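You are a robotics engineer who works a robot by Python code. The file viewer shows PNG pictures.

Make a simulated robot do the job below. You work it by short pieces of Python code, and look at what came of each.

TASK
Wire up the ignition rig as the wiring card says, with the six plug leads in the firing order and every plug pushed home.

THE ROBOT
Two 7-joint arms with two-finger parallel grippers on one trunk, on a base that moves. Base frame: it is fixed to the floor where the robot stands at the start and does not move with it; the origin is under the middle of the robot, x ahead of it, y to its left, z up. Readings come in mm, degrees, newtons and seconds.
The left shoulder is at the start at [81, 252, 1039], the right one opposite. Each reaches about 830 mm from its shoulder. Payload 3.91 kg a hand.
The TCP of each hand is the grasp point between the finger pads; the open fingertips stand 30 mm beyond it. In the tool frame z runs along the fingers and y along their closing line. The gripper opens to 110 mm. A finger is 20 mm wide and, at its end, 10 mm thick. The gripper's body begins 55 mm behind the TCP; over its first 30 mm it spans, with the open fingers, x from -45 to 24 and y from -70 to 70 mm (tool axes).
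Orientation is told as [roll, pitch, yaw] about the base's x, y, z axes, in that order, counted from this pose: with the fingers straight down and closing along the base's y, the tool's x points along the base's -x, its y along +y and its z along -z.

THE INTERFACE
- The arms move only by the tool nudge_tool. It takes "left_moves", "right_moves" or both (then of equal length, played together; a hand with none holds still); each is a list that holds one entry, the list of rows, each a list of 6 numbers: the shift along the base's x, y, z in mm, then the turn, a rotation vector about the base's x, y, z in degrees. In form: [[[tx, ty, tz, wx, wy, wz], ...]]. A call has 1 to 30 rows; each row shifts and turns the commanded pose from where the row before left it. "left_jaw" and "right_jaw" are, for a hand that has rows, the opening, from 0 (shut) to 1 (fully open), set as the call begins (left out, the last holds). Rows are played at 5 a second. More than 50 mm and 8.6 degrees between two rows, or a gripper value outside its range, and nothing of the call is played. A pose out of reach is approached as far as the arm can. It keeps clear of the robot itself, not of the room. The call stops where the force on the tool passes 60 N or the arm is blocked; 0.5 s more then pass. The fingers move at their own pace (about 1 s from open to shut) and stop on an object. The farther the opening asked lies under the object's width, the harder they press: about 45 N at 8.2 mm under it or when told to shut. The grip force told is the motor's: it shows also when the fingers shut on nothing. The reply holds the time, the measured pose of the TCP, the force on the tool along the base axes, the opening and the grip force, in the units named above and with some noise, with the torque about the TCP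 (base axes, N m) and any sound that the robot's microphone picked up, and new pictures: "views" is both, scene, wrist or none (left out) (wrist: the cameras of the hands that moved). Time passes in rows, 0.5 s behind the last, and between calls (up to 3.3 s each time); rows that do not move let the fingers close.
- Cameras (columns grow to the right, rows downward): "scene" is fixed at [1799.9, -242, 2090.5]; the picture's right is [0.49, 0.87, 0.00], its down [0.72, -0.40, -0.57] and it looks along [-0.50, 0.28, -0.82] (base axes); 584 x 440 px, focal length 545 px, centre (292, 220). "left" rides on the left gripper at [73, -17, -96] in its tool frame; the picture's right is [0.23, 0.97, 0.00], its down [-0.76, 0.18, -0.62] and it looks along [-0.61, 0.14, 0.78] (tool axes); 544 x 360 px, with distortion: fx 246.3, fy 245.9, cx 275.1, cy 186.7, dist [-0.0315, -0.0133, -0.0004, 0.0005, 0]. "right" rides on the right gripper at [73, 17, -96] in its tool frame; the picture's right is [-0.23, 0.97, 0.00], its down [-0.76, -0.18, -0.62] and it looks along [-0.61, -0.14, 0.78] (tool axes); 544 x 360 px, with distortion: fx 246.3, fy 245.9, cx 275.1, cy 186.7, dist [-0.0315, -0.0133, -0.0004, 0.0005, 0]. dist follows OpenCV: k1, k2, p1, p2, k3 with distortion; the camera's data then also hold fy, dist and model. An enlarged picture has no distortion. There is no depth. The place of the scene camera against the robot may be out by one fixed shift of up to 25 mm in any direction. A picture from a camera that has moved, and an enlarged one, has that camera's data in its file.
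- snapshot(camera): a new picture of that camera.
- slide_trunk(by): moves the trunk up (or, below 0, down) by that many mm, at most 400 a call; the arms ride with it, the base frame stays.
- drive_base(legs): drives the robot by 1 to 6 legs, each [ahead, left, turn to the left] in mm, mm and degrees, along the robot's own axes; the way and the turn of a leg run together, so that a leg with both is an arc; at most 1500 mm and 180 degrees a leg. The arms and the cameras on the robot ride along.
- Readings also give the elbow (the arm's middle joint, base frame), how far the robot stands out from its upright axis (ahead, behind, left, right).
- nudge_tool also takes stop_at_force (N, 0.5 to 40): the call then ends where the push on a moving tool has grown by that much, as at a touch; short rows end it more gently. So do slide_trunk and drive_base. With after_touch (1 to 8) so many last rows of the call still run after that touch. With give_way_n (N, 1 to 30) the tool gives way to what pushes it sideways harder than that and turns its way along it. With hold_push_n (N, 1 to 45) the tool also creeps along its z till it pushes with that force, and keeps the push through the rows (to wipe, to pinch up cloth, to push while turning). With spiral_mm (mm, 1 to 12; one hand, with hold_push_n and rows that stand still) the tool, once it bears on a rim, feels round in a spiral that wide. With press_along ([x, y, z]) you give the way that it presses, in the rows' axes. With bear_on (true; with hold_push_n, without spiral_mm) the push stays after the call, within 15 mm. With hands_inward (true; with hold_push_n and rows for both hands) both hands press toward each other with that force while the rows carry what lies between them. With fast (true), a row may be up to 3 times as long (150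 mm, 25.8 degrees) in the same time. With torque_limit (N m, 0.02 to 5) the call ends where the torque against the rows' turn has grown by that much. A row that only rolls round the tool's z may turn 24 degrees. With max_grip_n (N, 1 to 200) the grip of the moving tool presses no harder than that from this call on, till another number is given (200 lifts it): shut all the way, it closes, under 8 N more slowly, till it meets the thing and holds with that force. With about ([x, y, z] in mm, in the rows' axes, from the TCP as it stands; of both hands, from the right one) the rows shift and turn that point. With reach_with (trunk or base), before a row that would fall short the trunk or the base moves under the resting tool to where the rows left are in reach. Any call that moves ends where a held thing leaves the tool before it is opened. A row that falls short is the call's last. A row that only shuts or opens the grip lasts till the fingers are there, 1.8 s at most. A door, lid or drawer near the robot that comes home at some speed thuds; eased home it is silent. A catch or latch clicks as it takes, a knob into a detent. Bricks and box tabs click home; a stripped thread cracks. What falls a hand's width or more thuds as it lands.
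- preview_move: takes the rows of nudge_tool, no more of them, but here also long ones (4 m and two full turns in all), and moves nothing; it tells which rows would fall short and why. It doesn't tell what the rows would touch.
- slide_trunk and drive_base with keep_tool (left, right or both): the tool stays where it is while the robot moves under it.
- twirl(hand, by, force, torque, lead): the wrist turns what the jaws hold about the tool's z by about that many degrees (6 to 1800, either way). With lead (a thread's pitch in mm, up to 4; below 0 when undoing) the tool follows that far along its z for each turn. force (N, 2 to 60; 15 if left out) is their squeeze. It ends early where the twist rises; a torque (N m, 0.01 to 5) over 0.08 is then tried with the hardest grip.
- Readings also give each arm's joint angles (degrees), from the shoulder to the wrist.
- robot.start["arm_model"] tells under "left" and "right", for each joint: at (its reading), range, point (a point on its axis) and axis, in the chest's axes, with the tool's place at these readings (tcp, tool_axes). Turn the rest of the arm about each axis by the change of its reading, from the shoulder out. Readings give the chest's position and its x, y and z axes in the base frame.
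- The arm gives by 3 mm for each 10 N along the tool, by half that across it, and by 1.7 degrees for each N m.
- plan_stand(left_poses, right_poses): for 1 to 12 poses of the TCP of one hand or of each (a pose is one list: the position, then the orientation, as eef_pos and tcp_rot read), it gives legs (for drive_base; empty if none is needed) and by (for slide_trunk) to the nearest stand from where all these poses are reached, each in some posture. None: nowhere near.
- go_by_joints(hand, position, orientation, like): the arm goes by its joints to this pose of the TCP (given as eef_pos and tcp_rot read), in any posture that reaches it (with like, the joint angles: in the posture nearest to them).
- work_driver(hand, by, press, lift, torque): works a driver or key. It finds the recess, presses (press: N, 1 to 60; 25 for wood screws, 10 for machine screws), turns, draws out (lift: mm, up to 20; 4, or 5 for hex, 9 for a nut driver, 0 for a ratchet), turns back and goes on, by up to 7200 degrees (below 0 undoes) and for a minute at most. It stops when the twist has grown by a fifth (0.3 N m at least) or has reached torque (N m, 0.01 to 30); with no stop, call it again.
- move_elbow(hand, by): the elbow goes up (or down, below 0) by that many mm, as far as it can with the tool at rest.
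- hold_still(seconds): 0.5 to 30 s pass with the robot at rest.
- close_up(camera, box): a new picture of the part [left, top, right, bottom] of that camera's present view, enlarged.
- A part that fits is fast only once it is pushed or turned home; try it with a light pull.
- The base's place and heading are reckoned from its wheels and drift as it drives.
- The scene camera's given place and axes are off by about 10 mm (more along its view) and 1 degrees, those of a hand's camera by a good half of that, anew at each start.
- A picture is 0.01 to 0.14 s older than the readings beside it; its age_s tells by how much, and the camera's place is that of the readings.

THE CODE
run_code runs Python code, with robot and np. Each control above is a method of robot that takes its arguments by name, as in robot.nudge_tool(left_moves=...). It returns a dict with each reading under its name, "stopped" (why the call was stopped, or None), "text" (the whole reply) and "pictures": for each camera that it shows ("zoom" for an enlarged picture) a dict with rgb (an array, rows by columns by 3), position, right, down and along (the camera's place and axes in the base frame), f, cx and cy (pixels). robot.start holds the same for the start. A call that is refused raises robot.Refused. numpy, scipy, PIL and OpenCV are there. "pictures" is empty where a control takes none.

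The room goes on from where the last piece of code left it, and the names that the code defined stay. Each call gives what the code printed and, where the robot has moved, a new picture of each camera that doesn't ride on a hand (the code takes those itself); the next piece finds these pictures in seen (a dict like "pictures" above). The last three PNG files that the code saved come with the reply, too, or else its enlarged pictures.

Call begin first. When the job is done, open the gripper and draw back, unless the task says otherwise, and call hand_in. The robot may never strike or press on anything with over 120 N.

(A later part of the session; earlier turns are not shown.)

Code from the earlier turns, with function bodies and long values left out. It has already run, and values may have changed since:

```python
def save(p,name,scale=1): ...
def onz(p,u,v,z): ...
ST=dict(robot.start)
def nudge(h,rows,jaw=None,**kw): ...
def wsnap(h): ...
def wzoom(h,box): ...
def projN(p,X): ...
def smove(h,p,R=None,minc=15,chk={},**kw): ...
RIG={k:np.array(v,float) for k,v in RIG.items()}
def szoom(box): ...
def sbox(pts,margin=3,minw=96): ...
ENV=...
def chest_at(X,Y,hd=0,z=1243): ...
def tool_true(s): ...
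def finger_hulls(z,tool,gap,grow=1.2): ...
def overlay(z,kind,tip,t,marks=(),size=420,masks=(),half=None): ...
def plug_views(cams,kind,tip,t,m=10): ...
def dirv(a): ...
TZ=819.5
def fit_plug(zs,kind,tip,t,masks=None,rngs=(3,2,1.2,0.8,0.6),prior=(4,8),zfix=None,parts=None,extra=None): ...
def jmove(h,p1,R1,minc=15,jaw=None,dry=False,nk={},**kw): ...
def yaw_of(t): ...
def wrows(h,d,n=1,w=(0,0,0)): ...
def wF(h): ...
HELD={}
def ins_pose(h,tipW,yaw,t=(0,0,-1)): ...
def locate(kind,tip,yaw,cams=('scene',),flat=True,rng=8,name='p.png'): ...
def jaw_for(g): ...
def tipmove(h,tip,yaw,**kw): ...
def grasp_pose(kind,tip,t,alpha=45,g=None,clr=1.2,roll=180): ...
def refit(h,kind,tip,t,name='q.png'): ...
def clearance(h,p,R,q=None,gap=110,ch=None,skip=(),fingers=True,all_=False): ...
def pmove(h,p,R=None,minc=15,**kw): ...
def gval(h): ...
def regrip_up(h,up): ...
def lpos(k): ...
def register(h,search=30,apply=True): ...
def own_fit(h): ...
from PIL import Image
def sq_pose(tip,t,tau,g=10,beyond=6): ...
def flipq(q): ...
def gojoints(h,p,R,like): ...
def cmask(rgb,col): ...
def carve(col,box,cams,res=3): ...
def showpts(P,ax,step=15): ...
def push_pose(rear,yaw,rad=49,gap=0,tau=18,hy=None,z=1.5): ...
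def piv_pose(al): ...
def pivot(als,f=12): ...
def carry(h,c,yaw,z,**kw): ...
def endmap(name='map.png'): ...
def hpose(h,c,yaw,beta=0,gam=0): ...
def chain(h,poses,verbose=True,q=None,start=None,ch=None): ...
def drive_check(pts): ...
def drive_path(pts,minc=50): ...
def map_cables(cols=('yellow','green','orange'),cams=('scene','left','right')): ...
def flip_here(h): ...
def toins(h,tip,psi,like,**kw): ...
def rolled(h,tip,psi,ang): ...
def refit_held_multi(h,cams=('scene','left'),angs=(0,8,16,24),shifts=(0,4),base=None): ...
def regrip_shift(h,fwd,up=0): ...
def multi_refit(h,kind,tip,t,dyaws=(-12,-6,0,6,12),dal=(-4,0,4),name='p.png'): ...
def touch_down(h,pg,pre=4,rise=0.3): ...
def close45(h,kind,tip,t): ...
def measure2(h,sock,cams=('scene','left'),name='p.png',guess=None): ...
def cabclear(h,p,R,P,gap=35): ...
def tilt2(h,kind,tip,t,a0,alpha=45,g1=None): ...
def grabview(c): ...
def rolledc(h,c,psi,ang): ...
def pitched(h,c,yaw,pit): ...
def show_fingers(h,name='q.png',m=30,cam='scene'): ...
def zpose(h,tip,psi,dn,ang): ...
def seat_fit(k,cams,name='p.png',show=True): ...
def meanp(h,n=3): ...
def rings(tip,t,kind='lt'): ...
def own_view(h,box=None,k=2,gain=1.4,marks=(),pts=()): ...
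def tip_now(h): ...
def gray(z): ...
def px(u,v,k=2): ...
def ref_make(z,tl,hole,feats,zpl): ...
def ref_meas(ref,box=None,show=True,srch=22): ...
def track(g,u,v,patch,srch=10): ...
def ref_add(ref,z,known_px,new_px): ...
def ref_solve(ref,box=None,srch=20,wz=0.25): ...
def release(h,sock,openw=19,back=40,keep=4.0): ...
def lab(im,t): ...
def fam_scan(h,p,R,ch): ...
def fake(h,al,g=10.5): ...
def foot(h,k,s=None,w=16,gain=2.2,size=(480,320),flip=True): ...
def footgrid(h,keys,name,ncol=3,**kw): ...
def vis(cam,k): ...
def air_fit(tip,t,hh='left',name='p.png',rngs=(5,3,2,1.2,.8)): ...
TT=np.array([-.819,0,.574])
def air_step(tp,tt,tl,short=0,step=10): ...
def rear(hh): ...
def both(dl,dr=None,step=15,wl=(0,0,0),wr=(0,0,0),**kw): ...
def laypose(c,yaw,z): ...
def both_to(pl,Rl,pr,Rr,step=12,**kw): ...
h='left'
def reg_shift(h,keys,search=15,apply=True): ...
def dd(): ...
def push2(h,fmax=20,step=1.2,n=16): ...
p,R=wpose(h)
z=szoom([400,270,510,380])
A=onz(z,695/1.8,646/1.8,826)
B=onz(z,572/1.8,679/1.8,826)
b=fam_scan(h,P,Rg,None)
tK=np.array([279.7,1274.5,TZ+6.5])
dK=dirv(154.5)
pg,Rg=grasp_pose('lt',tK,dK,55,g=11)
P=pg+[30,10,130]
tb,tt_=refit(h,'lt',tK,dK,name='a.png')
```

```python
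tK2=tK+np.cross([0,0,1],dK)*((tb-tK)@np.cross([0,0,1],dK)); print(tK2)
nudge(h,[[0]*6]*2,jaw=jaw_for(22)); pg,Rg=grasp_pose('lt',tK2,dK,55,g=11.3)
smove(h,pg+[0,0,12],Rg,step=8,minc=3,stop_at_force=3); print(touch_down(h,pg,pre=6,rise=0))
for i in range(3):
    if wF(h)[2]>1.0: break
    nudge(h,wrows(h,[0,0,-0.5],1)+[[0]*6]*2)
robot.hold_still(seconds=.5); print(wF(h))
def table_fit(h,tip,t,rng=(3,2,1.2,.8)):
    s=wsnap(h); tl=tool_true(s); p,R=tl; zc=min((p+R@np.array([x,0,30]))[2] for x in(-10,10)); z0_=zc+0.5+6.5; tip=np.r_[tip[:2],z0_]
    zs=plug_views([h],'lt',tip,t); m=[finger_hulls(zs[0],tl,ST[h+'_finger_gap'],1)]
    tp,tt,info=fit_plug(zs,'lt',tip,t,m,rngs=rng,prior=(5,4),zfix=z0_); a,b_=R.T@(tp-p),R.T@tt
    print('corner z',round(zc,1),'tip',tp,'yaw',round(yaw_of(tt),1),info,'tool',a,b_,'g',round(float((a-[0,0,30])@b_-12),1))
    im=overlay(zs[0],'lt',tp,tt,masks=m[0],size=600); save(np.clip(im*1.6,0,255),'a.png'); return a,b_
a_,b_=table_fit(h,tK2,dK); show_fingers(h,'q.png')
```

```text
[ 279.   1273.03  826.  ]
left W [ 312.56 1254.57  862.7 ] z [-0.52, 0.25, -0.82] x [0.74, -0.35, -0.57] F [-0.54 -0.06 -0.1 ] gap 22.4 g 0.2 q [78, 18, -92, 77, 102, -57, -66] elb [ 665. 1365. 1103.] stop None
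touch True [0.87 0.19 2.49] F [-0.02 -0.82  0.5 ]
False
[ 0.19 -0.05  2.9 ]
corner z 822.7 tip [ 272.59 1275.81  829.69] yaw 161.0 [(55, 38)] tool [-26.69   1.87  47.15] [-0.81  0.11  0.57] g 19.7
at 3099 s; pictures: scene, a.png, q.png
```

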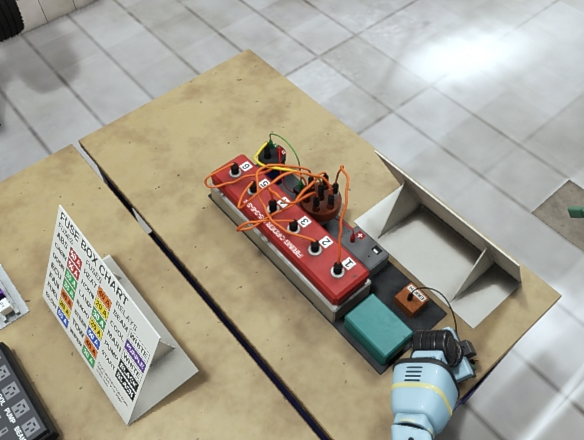

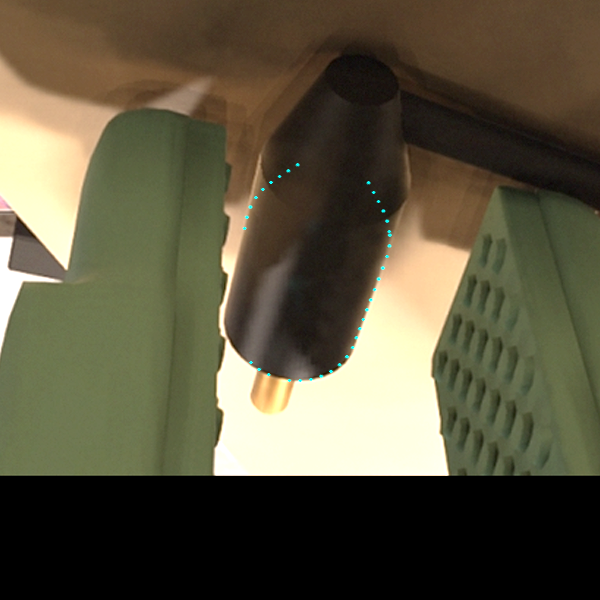

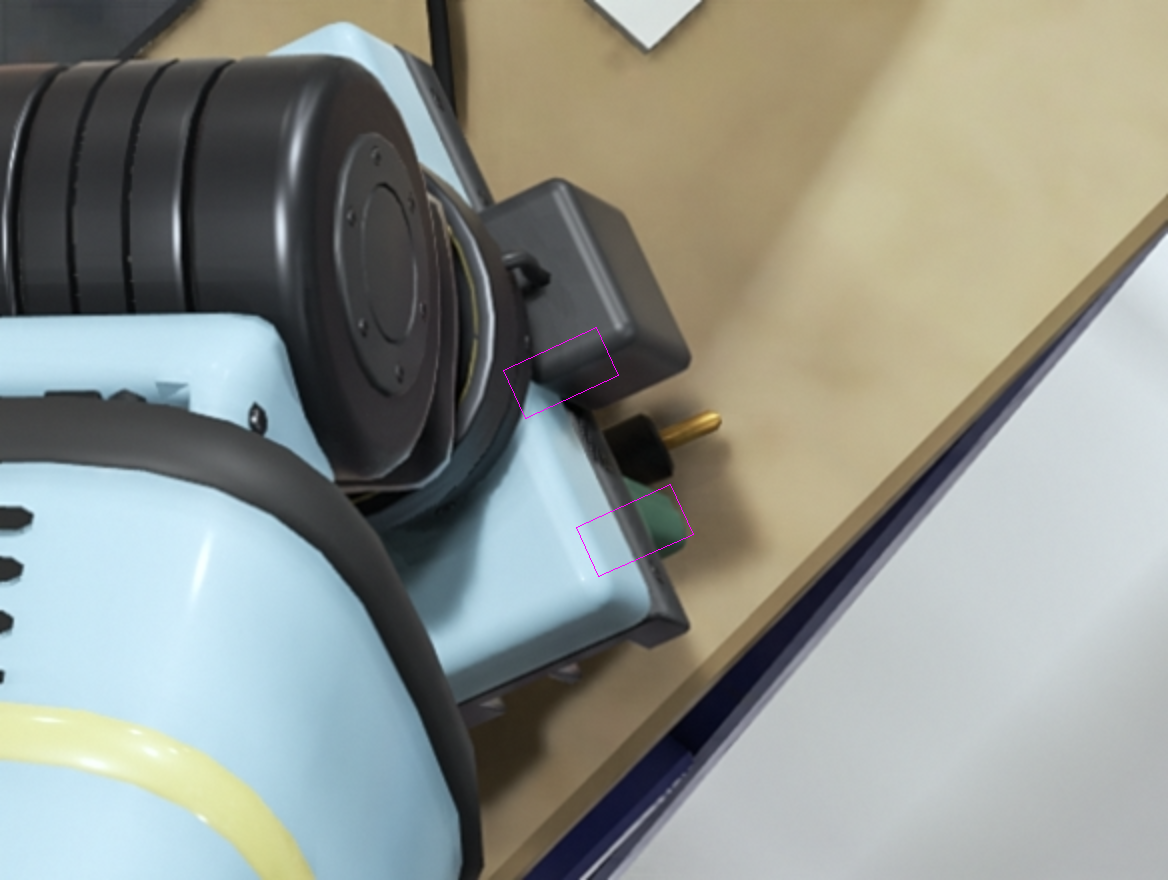

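```python
nudge(h,wrows(h,[0,0,5],2)+[[0]*6]*2); robot.hold_still(seconds=.5)
tp,tt,tl=air_fit(tK,dK,rngs=(3,2,1.2,.8)); a=tl[1].T@(tp-tl[0]); bb=tl[1].T@tt; print('g',(a-[0,0,30])@bb-12,'corner z',min((tl[0]+tl[1]@np.array([x,0,30]))[2] for x in(-10,10)))
im=np.array(Image.open('p.png')); save(np.clip(im*1.4,0,255),'p.png',2)
z=wzoom(h,[235,100,365,200]); save(np.clip(np.array(z['rgb'])*2.2,0,255),'a.png',2)
```

```text
tip [ 278.32 1275.36  822.8 ] tilt [-53.48  19.24] [(37, 21), (64, 29)] | in tool [-14.53   0.14  53.85] [-0.74  0.1   0.67]
g 14.688134818049058 corner z 828.2434118161075
at 3101 s; pictures: scene, p.png, a.png
```

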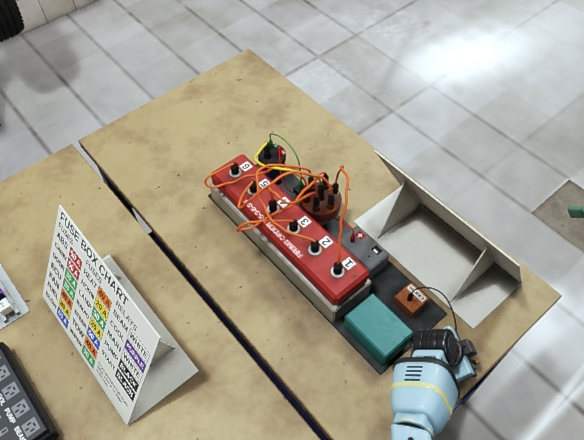

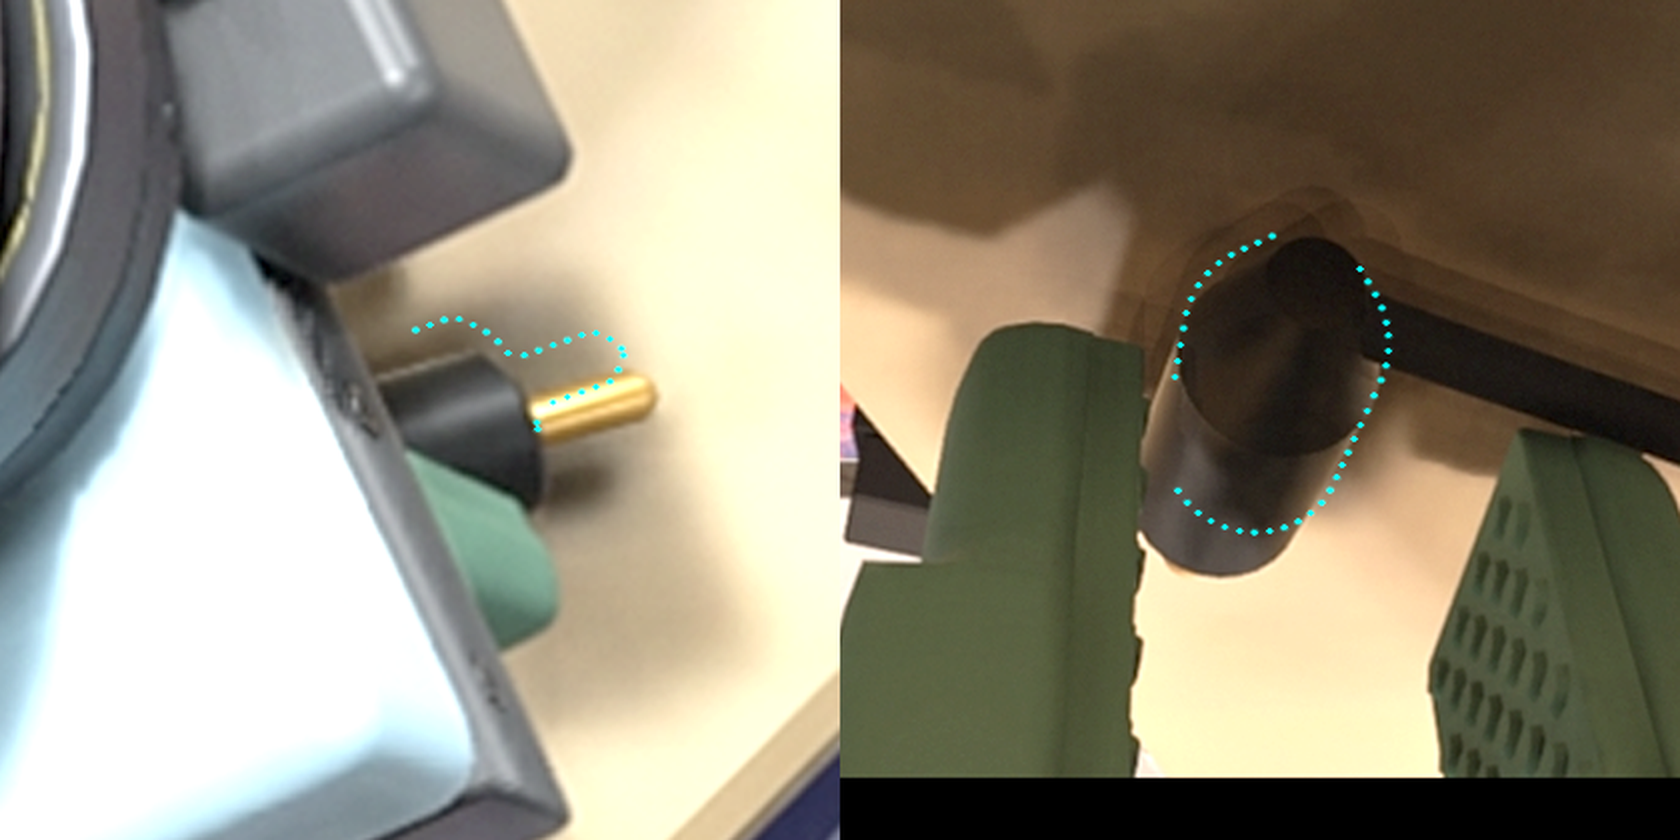

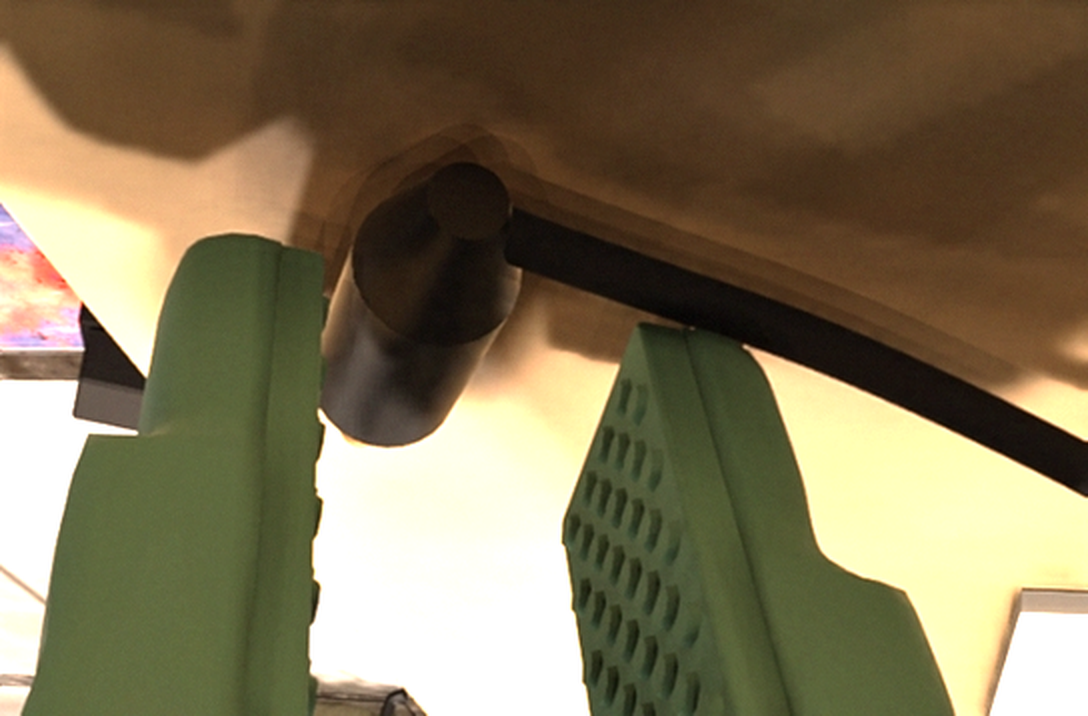

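```python
zs=szoom(sbox([tK],minw=20)); g_=np.array(zs['rgb']).astype(float); mk=(g_[...,0]>150)&(g_[...,0]-g_[...,2]>85)&(g_[...,0]-g_[...,1]>25)
vv,uu=np.nonzero(mk); Pp=np.array([onz(zs,u,v,826) for u,v in zip(uu,vv)]); c0=np.median(Pp,0); Pp=Pp[np.linalg.norm(Pp-c0,axis=1)<9]; c0=Pp.mean(0); d_=np.linalg.svd(Pp-c0)[2][0]; d_*=np.sign(d_@dK); sx=(Pp-c0)@d_
tS=c0+d_*sx.max(); print(len(Pp),tS,yaw_of(d_),sx.min(),sx.max())
p,R=tool_true(wsnap(h))
for nm,(u,v),zz_ in (('rear',(469,200),826),('cable0',(520,238),823),('cable1',(700,297),822.5),('cable2',(800,345),823),('corner',(638,324),None)):
    if zz_: X=onz(z,u/2,v/2,zz_); print(nm,X,'along',round((X-tS)@dK+12,1),'lat',round((X-tS)@np.cross([0,0,1],dK),1))
for y in (-11.2,11.2):
    X=p+R@np.array([10,y,30]); print('corner',X,'along',round((X-tS)@dK+12,1),'lat',round((X-tS)@np.cross([0,0,1],dK),1),projN(z,X)*2)
print(z['position'])
```

```text
638 [ 280.01 1279.3   826.  ] 152.6971207531265 -5.740510007782951 3.9831784532128083
rear [ 314.92 1261.02  826.  ] along -27.4 lat 1.5
cable0 [ 304.36 1259.42  823.  ] along -18.5 lat 7.5
cable1 [ 293.75 1246.38  822.5 ] along -14.6 lat 23.8
cable2 [ 286.22 1238.6   823.  ] along -11.1 lat 34.1
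corner [ 313.69 1271.09  828.27] along -21.9 lat -7.1 [336.28 238.61]
corner [ 304.07 1250.86  828.22] along -22.0 lat 15.3 [624.28 299.1 ]
[ 423.12 1231.44  892.43]
at 3101 s; pictures: 7077_zoom.png
```

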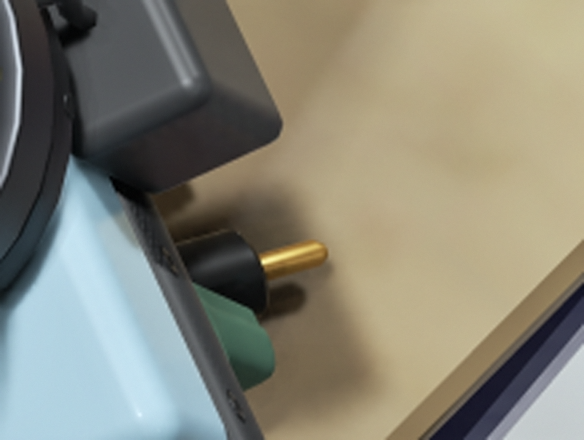

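```python
nK=np.cross([0,0,1],dK); dK=dirv(153.5)
nudge(h,wrows(h,[0,0,3],1)+wrows(h,4.8*dK-3.8*nK,2)+[[0]*6]*2); nudge(h,[[0]*6]*2,jaw=jaw_for(20))
z=wzoom(h,[235,100,365,200]); im1=np.clip(np.array(z['rgb'])*2.2,0,255)
r=nudge(h,wrows(h,[0,0,-13],13)+[[0]*6]*2,stop_at_force=2.5); print(bool(r['stopped']),wF(h))
for i in range(3):
    if wF(h)[2]>1.0: break
    nudge(h,wrows(h,[0,0,-0.5],1)+[[0]*6]*2)
robot.hold_still(seconds=.5); p,R=tool_true(wsnap(h)); print(wF(h),p+R@np.array([10,0,30]))
z=wzoom(h,[235,100,365,200]); save(np.vstack([im1,np.clip(np.array(z['rgb'])*2.2,0,255)]),'a.png',1.7); save(szoom(sbox([tK],minw=20)),'b.png',1.5)
```

```text
True [ 0.29 -0.08  0.2 ]
[ 1.41 -0.91  2.8 ] [ 307.94 1266.77  820.74]
at 3109 s; pictures: scene, a.png, b.png
```

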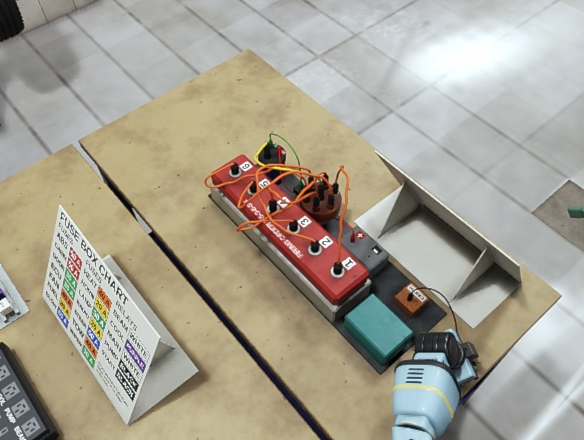

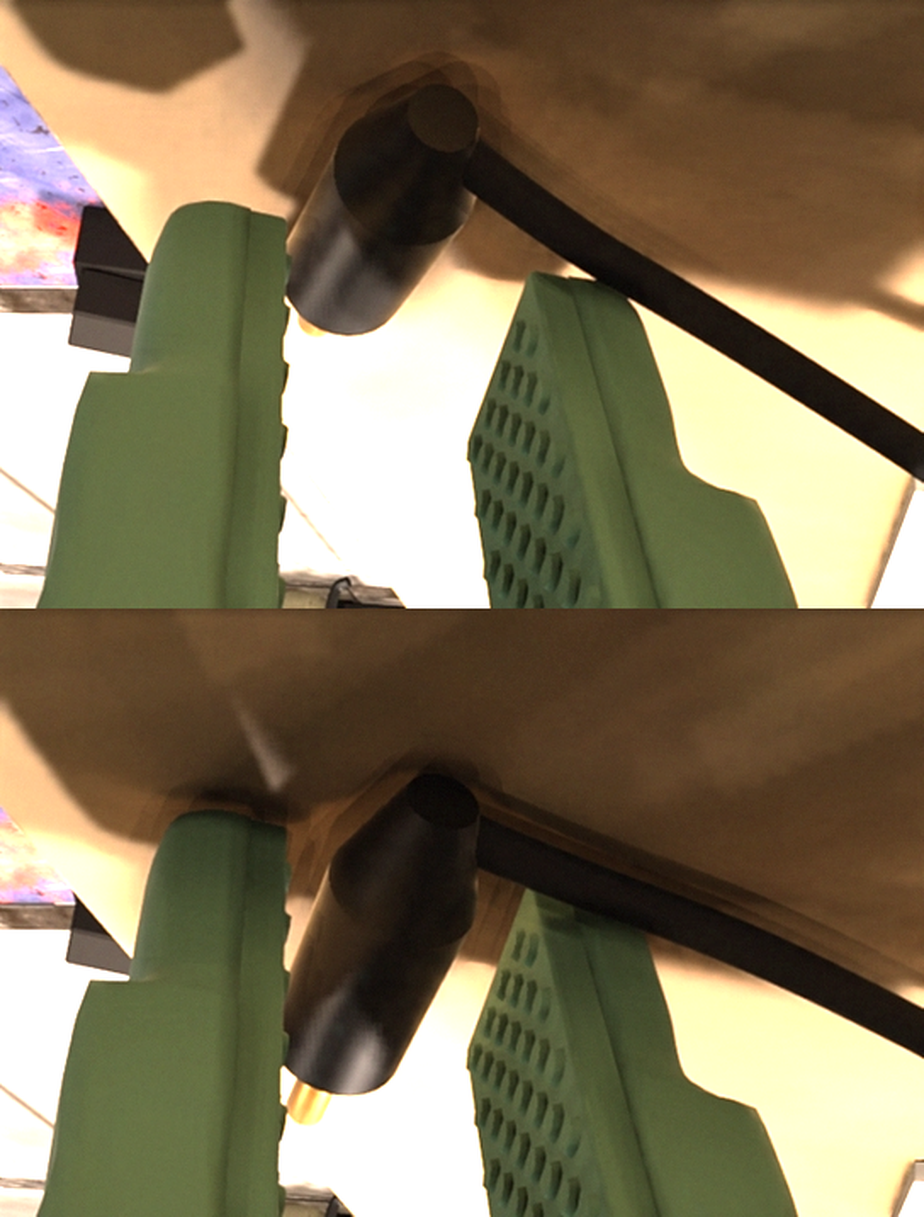

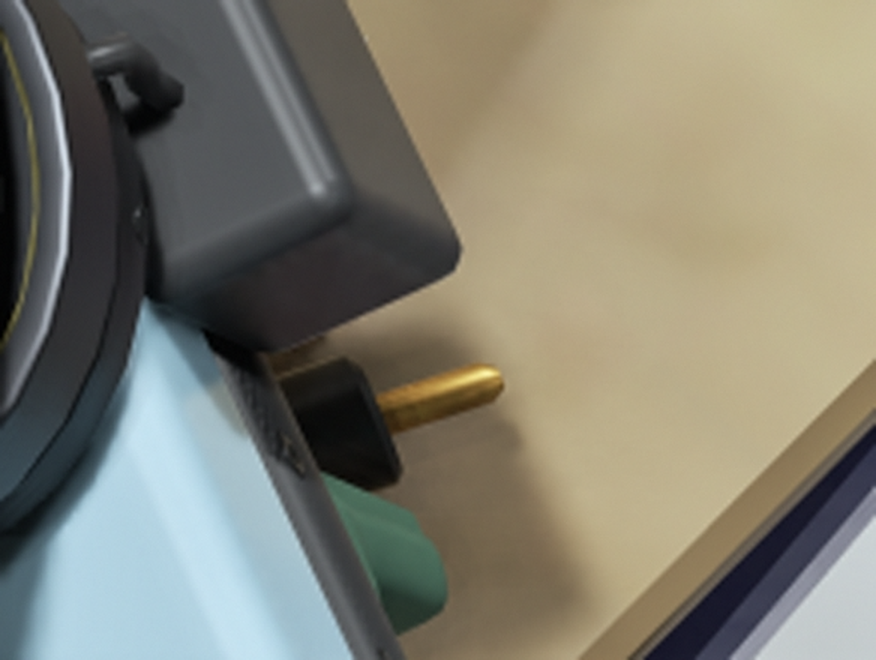

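```python
nudge(h,wrows(h,[0,0,0.8],1)+wrows(h,2.2*dK,2)+[[0]*6]*2); robot.hold_still(seconds=.7); p,R=tool_true(wsnap(h)); print(wF(h),p+R@np.array([10,0,30]))
z=wzoom(h,[235,100,365,200]); save(np.clip(np.array(z['rgb'])*2.2,0,255),'a.png',2); save(szoom(sbox([tK],minw=20)),'b.png',1.5)
```

```text
[ 0.36 -0.2   0.8 ] [ 303.89 1267.53  820.23]
at 3111 s; pictures: scene, a.png, b.png
```

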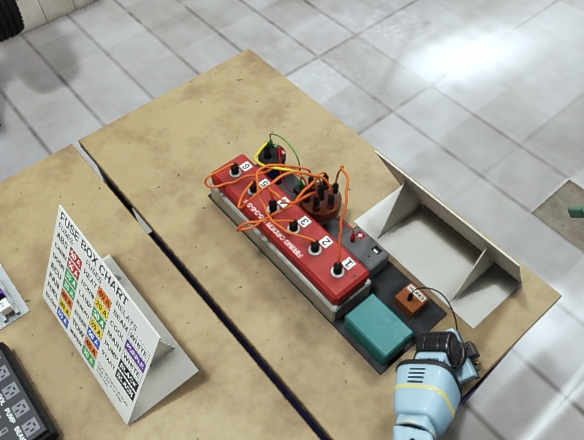

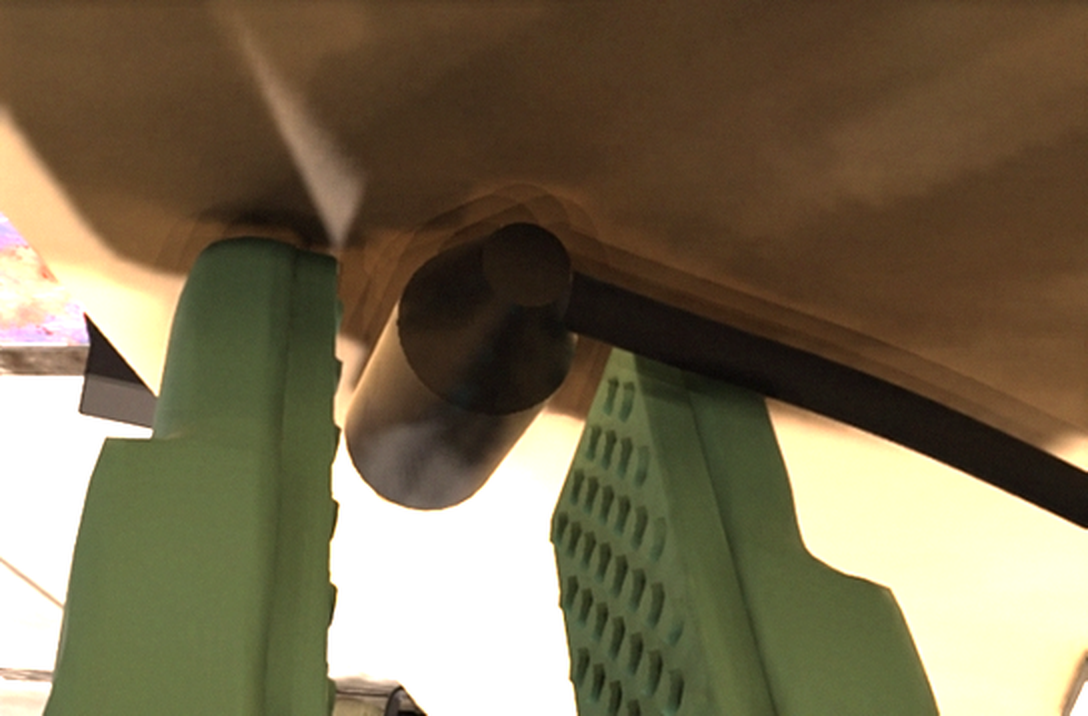

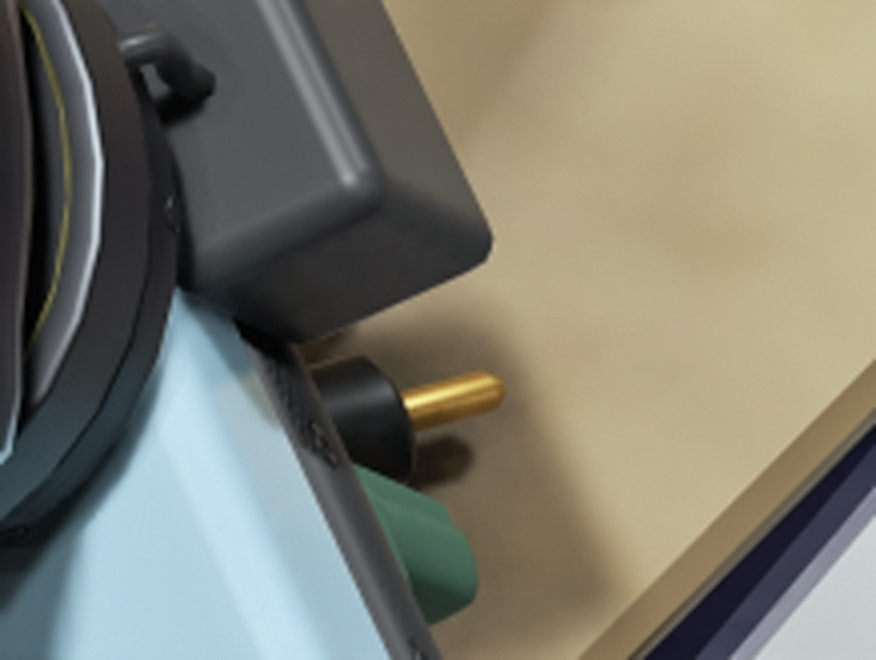

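```python
if wF(h)[2]<1.2: nudge(h,wrows(h,[0,0,-0.4],1)+[[0]*6]*2)
print(wF(h)); nudge(h,[[0]*6]*2,jaw=0.0,max_grip_n=200); print(ST['left_finger_gap'],wF(h))
HELD[h]=dict(kind='lt',tip=np.array([0,0,30.])+19.8*TT-0.9*np.array([.574,0,.819]),t=TT.copy()); print(HELD[h])
ims=[]
for d in ([0,0,0],[0,0,12],[0,-5,15]):
    nudge(h,wrows(h,d,2)+[[0]*6]*2); own_view(h,box=[250,115,340,195],k=1,gain=2.0); ims.append(np.array(Image.open('q.png'))); print(ST['left_finger_gap'])
save(np.hstack(ims),'q.png',1.2); save(szoom(sbox([tK+[10,0,25]],minw=20)),'b.png',1.5)
```

```text
[-0.49  0.86  0.7 ]
11.6 [-0.02  0.32 -0.6 ]
{'kind': 'lt', 'tip': array([-16.73,   0.  ,  40.63]), 't': array([-0.82,  0.  ,  0.57])}
11.6
11.6
11.6
at 3115 s; pictures: scene, q.png, b.png
```

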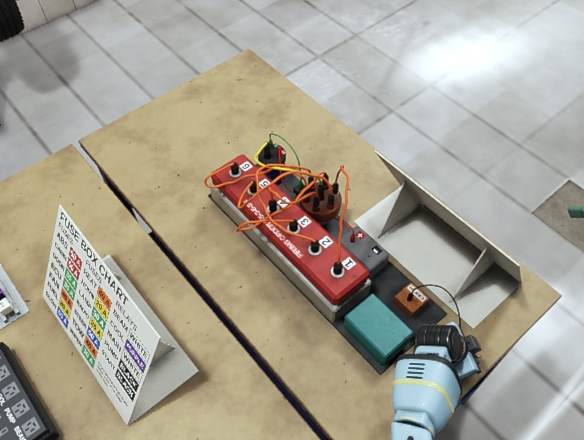

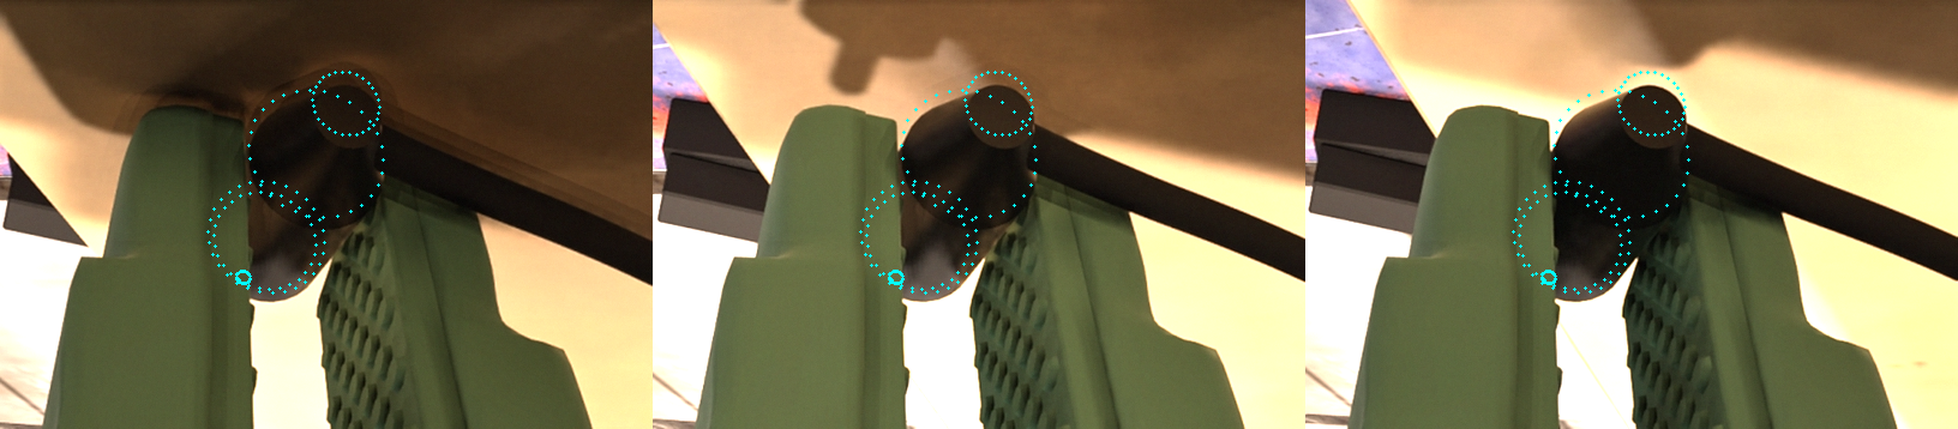

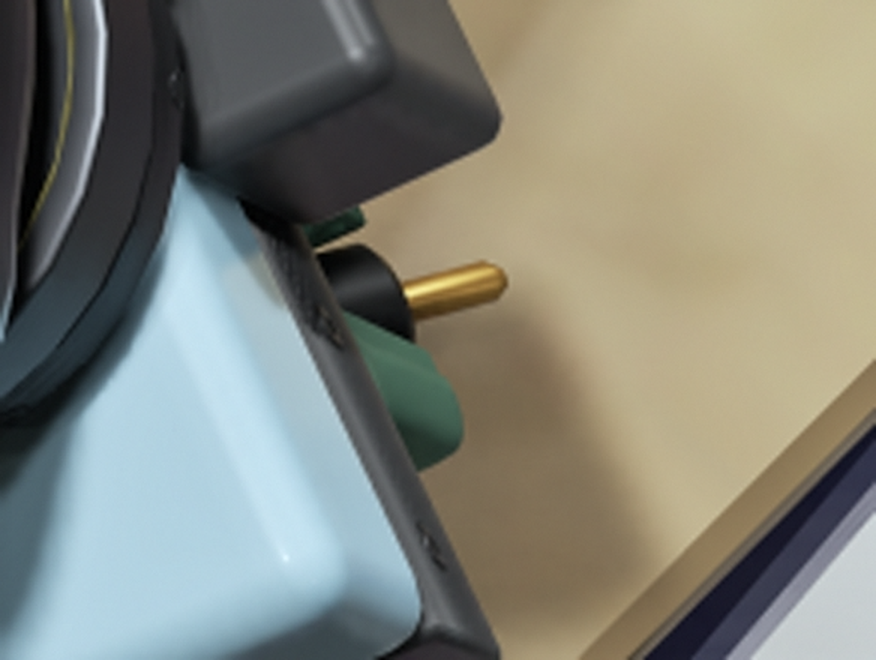

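```python
HELD[h]=dict(kind='lt',tip=np.array([-17.3,0,39.95]),t=TT.copy()); print(gval(h))
WP=[((305,1255,885),150,10),((295,1250,925),135,35),((275,1250,950),110,65),((250,1245,960),85,90)]
ok=chain(h,[pitched(h,*w) for w in WP]); print(ok)
if ok:
    for w in WP: pmove(h,*pitched(h,*w),step=10,astep=3,minc=8,stop_at_force=3)
own_view(h,box=[250,115,340,195],k=2,gain=1.6); save(szoom([380,230,530,390]),'a.png',1.8); save(wsnap(h),'l.png',2)
```

```text
7.879999999999999
[ 304. 1255.  908.] {'ok': np.True_, 'clear': (37.0, 'table', [10.0, -20.0, 30.0]), 'margin': 38.3, 'jump': 4, 'q': [83.0, 15.0, -90.0, 81.0, 93.0, -67.0, -57.0]}
[ 288. 1257.  945.] {'ok': np.True_, 'clear': (63.0, 'table', [10.0, -20.0, 30.0]), 'margin': 26.2, 'jump': 4, 'q': [100.0, 3.0, -105.0, 83.0, 90.0, -74.0, -53.0]}
[ 268. 1268.  962.] {'ok': np.True_, 'clear': (67.9, 'card', [24.0, 70.0, -115.0]), 'margin': 7.7, 'jump': 4, 'q': [120.0, -15.0, -127.0, 93.0, 81.0, -66.0, -48.0]}
[ 252. 1268.  963.] {'ok': np.True_, 'clear': (79.3, 'card', [24.0, 70.0, -70.0]), 'margin': 7.2, 'jump': 5, 'q': [115.0, -16.0, -131.0, 104.0, 41.0, -78.0, -42.0]}
True
left W [ 304.17 1254.62  908.1 ] z [-0.37, 0.21, -0.9] x [0.79, -0.45, -0.43] F [0.03 0.1  0.2 ] gap 11.6 g 45.6 q [85, 15, -93, 81, 96, -65, -57] elb [ 646. 1347. 1140.] stop None
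left W [ 287.05 1258.02  947.  ] z [0.0, -0.0, -1.0] x [0.71, -0.71, 0.0] F [ 0.04 -0.22 -0.1 ] gap 11.6 g 44.8 q [97, 4, -102, 83, 87, -77, -54] elb [ 575. 1331. 1205.] stop None
left W [ 267.7  1267.54  961.  ] z [0.17, -0.47, -0.87] x [0.29, -0.81, 0.5] F [ 0.52  0.37 -0.9 ] gap 11.6 g 45.1 q [106, -7, -114, 93, 67, -82, -53] elb [ 518. 1336. 1255.] stop None
left W [ 252.37 1268.79  964.  ] z [-0.08, -0.81, -0.58] x [-0.05, -0.58, 0.82] F [-0.05  0.95 -0.5 ] gap 11.6 g 45.0 q [106, -9, -123, 105, 34, -85, -51] elb [ 509. 1336. 1243.] stop None
at 3125 s; pictures: scene, q.png, a.png, l.png
```

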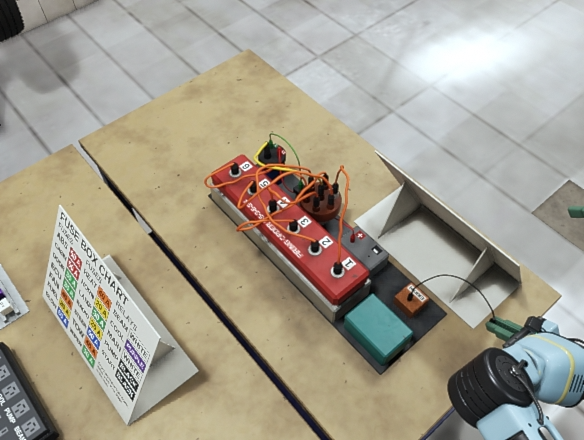

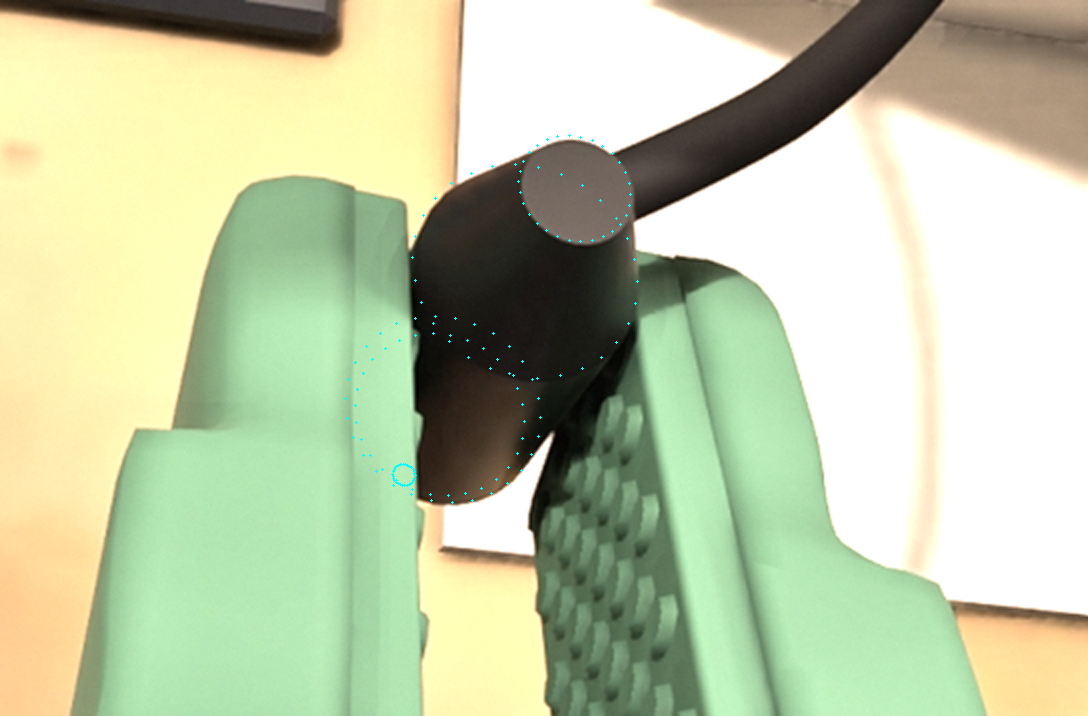

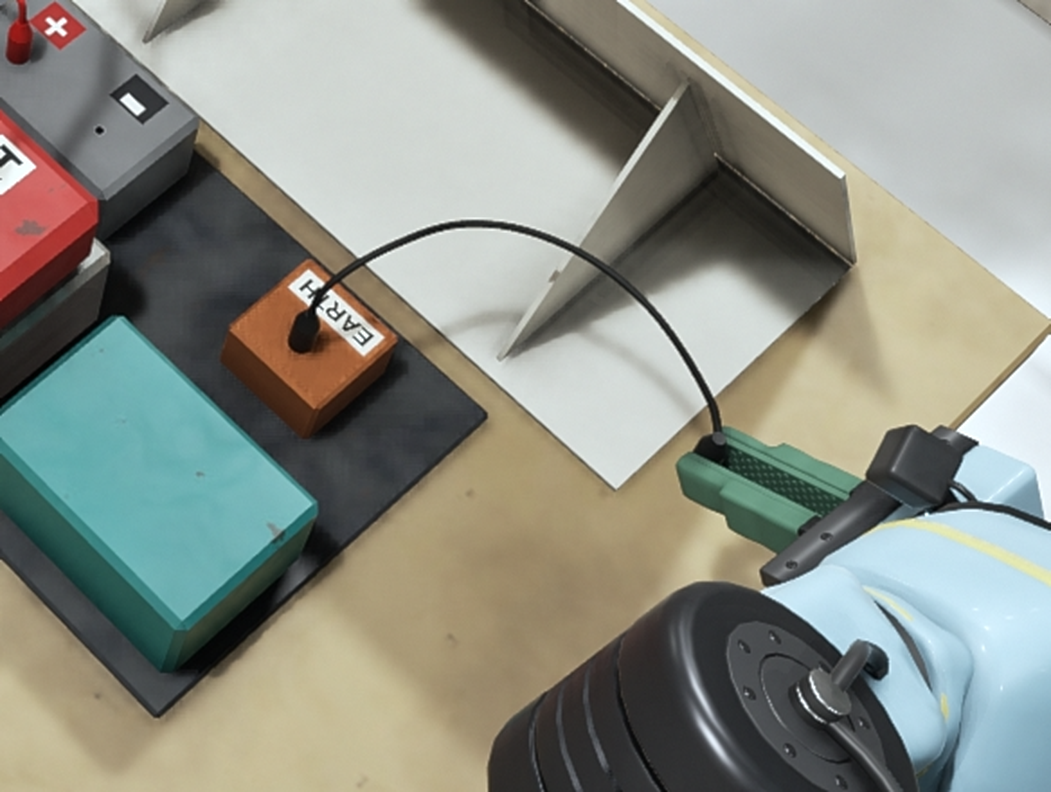

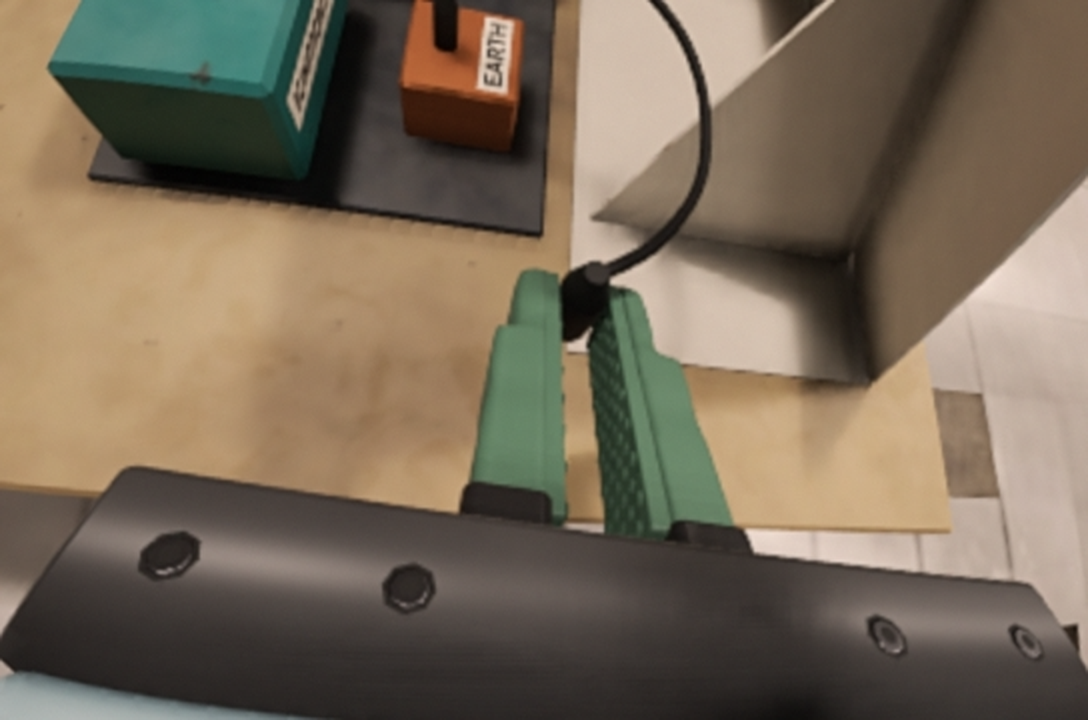

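```python
def _ep(P):
    z=np.clip(P[:,2],866,905); return np.linalg.norm(P-np.c_[np.full(len(P),306.),np.full(len(P),1071.),z],axis=1)-6.5
def _rp(P):
    z=np.clip(P[:,2],883,950); return np.linalg.norm(P-np.c_[np.full(len(P),303.),np.full(len(P),866.),z],axis=1)-6.5
ENV['eplug']=_ep; ENV['rplug']=_rp
for psi in (-65,-72,-80,-88):
    p1,R1=ins_pose(h,RIG['sm']-[0,0,12],psi); print(psi,clearance(h,p1,R1,gap=19,all_=True,skip=('supply',)))
    for b in ((340,1570,-91),(280,1570,-91),(220,1570,-91),(220,1570,-100)):
        print('    ',b,fam_scan(h,p1,R1,chest_at(*b))[1])
```

```text
-65 [(34.5, 'eplug', [-24.0, -58.0, -85.0]), (34.6, 'engine', [24.0, -70.0, -55.0]), (40.7, 'plugs', [10.0, 20.0, 30.0])]
     (340, 1570, -91) (18, 7, 85, [76, -16, -86, 40, 8, -77, -83])
     (280, 1570, -91) (51, 21, 85, [77, -2, -91, 58, 12, -82, -80])
     (220, 1570, -91) (78, 31, 84, [76, 8, -88, 69, 10, -83, -82])
     (220, 1570, -100) (80, 32, 83, [92, 18, -114, 81, 29, -83, -60])
-72 [(25.1, 'engine', [24.0, -70.0, -55.0]), (30.4, 'eplug', [-45.0, -20.0, -85.0]), (36.8, 'plugs', [-45.0, -20.0, -85.0])]
     (340, 1570, -91) (33, 13, 85, [79, -10, -95, 50, 15, -75, -82])
     (280, 1570, -91) (63, 25, 81, [74, 2, -86, 65, 7, -79, -86])
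     (220, 1570, -91) (86, 34, 87, [85, 11, -103, 74, 19, -76, -75])
     (220, 1570, -100) (86, 34, 88, [88, 23, -108, 85, 22, -81, -67])
-80 [(16.2, 'engine', [24.0, -70.0, -55.0]), (23.3, 'eplug', [-45.0, -20.0, -85.0]), (30.8, 'plugs', [-45.0, -20.0, -85.0])]
     (340, 1570, -91) (48, 19, 83, [77, -4, -90, 59, 10, -72, -88])
     (280, 1570, -91) (75, 30, 82, [75, 7, -87, 71, 7, -73, -90])
     (220, 1570, -91) (88, 35, 91, [90, 14, -112, 79, 21, -68, -73])
     (220, 1570, -100) (89, 37, 89, [89, 27, -110, 90, 19, -74, -69])
-88 [(12.2, 'engine', [0.0, -70.0, -55.0]), (24.3, 'eplug', [-45.0, -7.0, -85.0]), (31.6, 'plugs', [-45.0, -7.0, -85.0])]
     (340, 1570, -91) (60, 24, 86, [74, 1, -85, 65, 6, -67, -95])
     (280, 1570, -91) (86, 34, 86, [75, 11, -88, 75, 8, -67, -93])
     (220, 1570, -91) (93, 41, 93, [87, 19, -106, 83, 16, -62, -81])
     (220, 1570, -100) (91, 43, 91, [85, 32, -104, 93, 13, -68, -78])
at 3125 s; pictures: none, as the robot has not moved
```

```python
WL=[([285,1205,990],-92),([305,1140,1035],-88),([312,1080,1048],-84)]
ok=chain(h,[ins_pose(h,*w) for w in WL]); ims=[]
if ok:
    for w in WL: tipmove(h,*w,step=8,astep=3,minc=15,stop_at_force=3); ims.append(szoom([360,200,510,360])['rgb'])
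save(np.hstack(ims),'a.png'); save(wsnap(h),'l.png',2); save(wsnap('right'),'r.png',2)
```

```text
[ 286. 1228. 1027.] {'ok': np.True_, 'clear': (81.2, 'card', [24.0, 70.0, -55.0]), 'margin': 15.8, 'jump': 3, 'q': [117.0, -3.0, -122.0, 108.0, 42.0, -81.0, -53.0]}
[ 304. 1163. 1072.] {'ok': np.True_, 'clear': (70.5, 'card', [24.0, 70.0, -55.0]), 'margin': 20.8, 'jump': 3, 'q': [123.0, -0.0, -123.0, 100.0, 49.0, -73.0, -60.0]}
[ 310. 1103. 1085.] {'ok': np.True_, 'clear': (75.2, 'card', [-24.0, 70.0, -100.0]), 'margin': 21.7, 'jump': 5, 'q': [122.0, -1.0, -123.0, 87.0, 54.0, -68.0, -68.0]}
left W [ 284.89 1227.8  1026.  ] z [-0.03, -0.82, -0.57] x [-0.02, -0.57, 0.82] F [-0.13  0.66  0.2 ] gap 11.6 g 44.7 q [113, -1, -119, 108, 40, -84, -57] elb [ 552. 1334. 1291.] stop None
left W [ 304.2  1162.76 1072.8 ] z [0.03, -0.82, -0.58] x [0.02, -0.58, 0.82] F [-0.28  0.49  0.  ] gap 11.6 g 45.0 q [117, 3, -116, 100, 45, -78, -66] elb [ 579. 1338. 1315.] stop None
left W [ 310.32 1102.21 1084.4 ] z [0.09, -0.82, -0.57] x [0.06, -0.57, 0.82] F [ 0.97  0.14 -0.2 ] gap 11.6 g 44.7 q [116, 2, -116, 87, 48, -73, -73] elb [ 568. 1336. 1309.] stop None
at 3135 s; pictures: scene, a.png, l.png, r.png
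```

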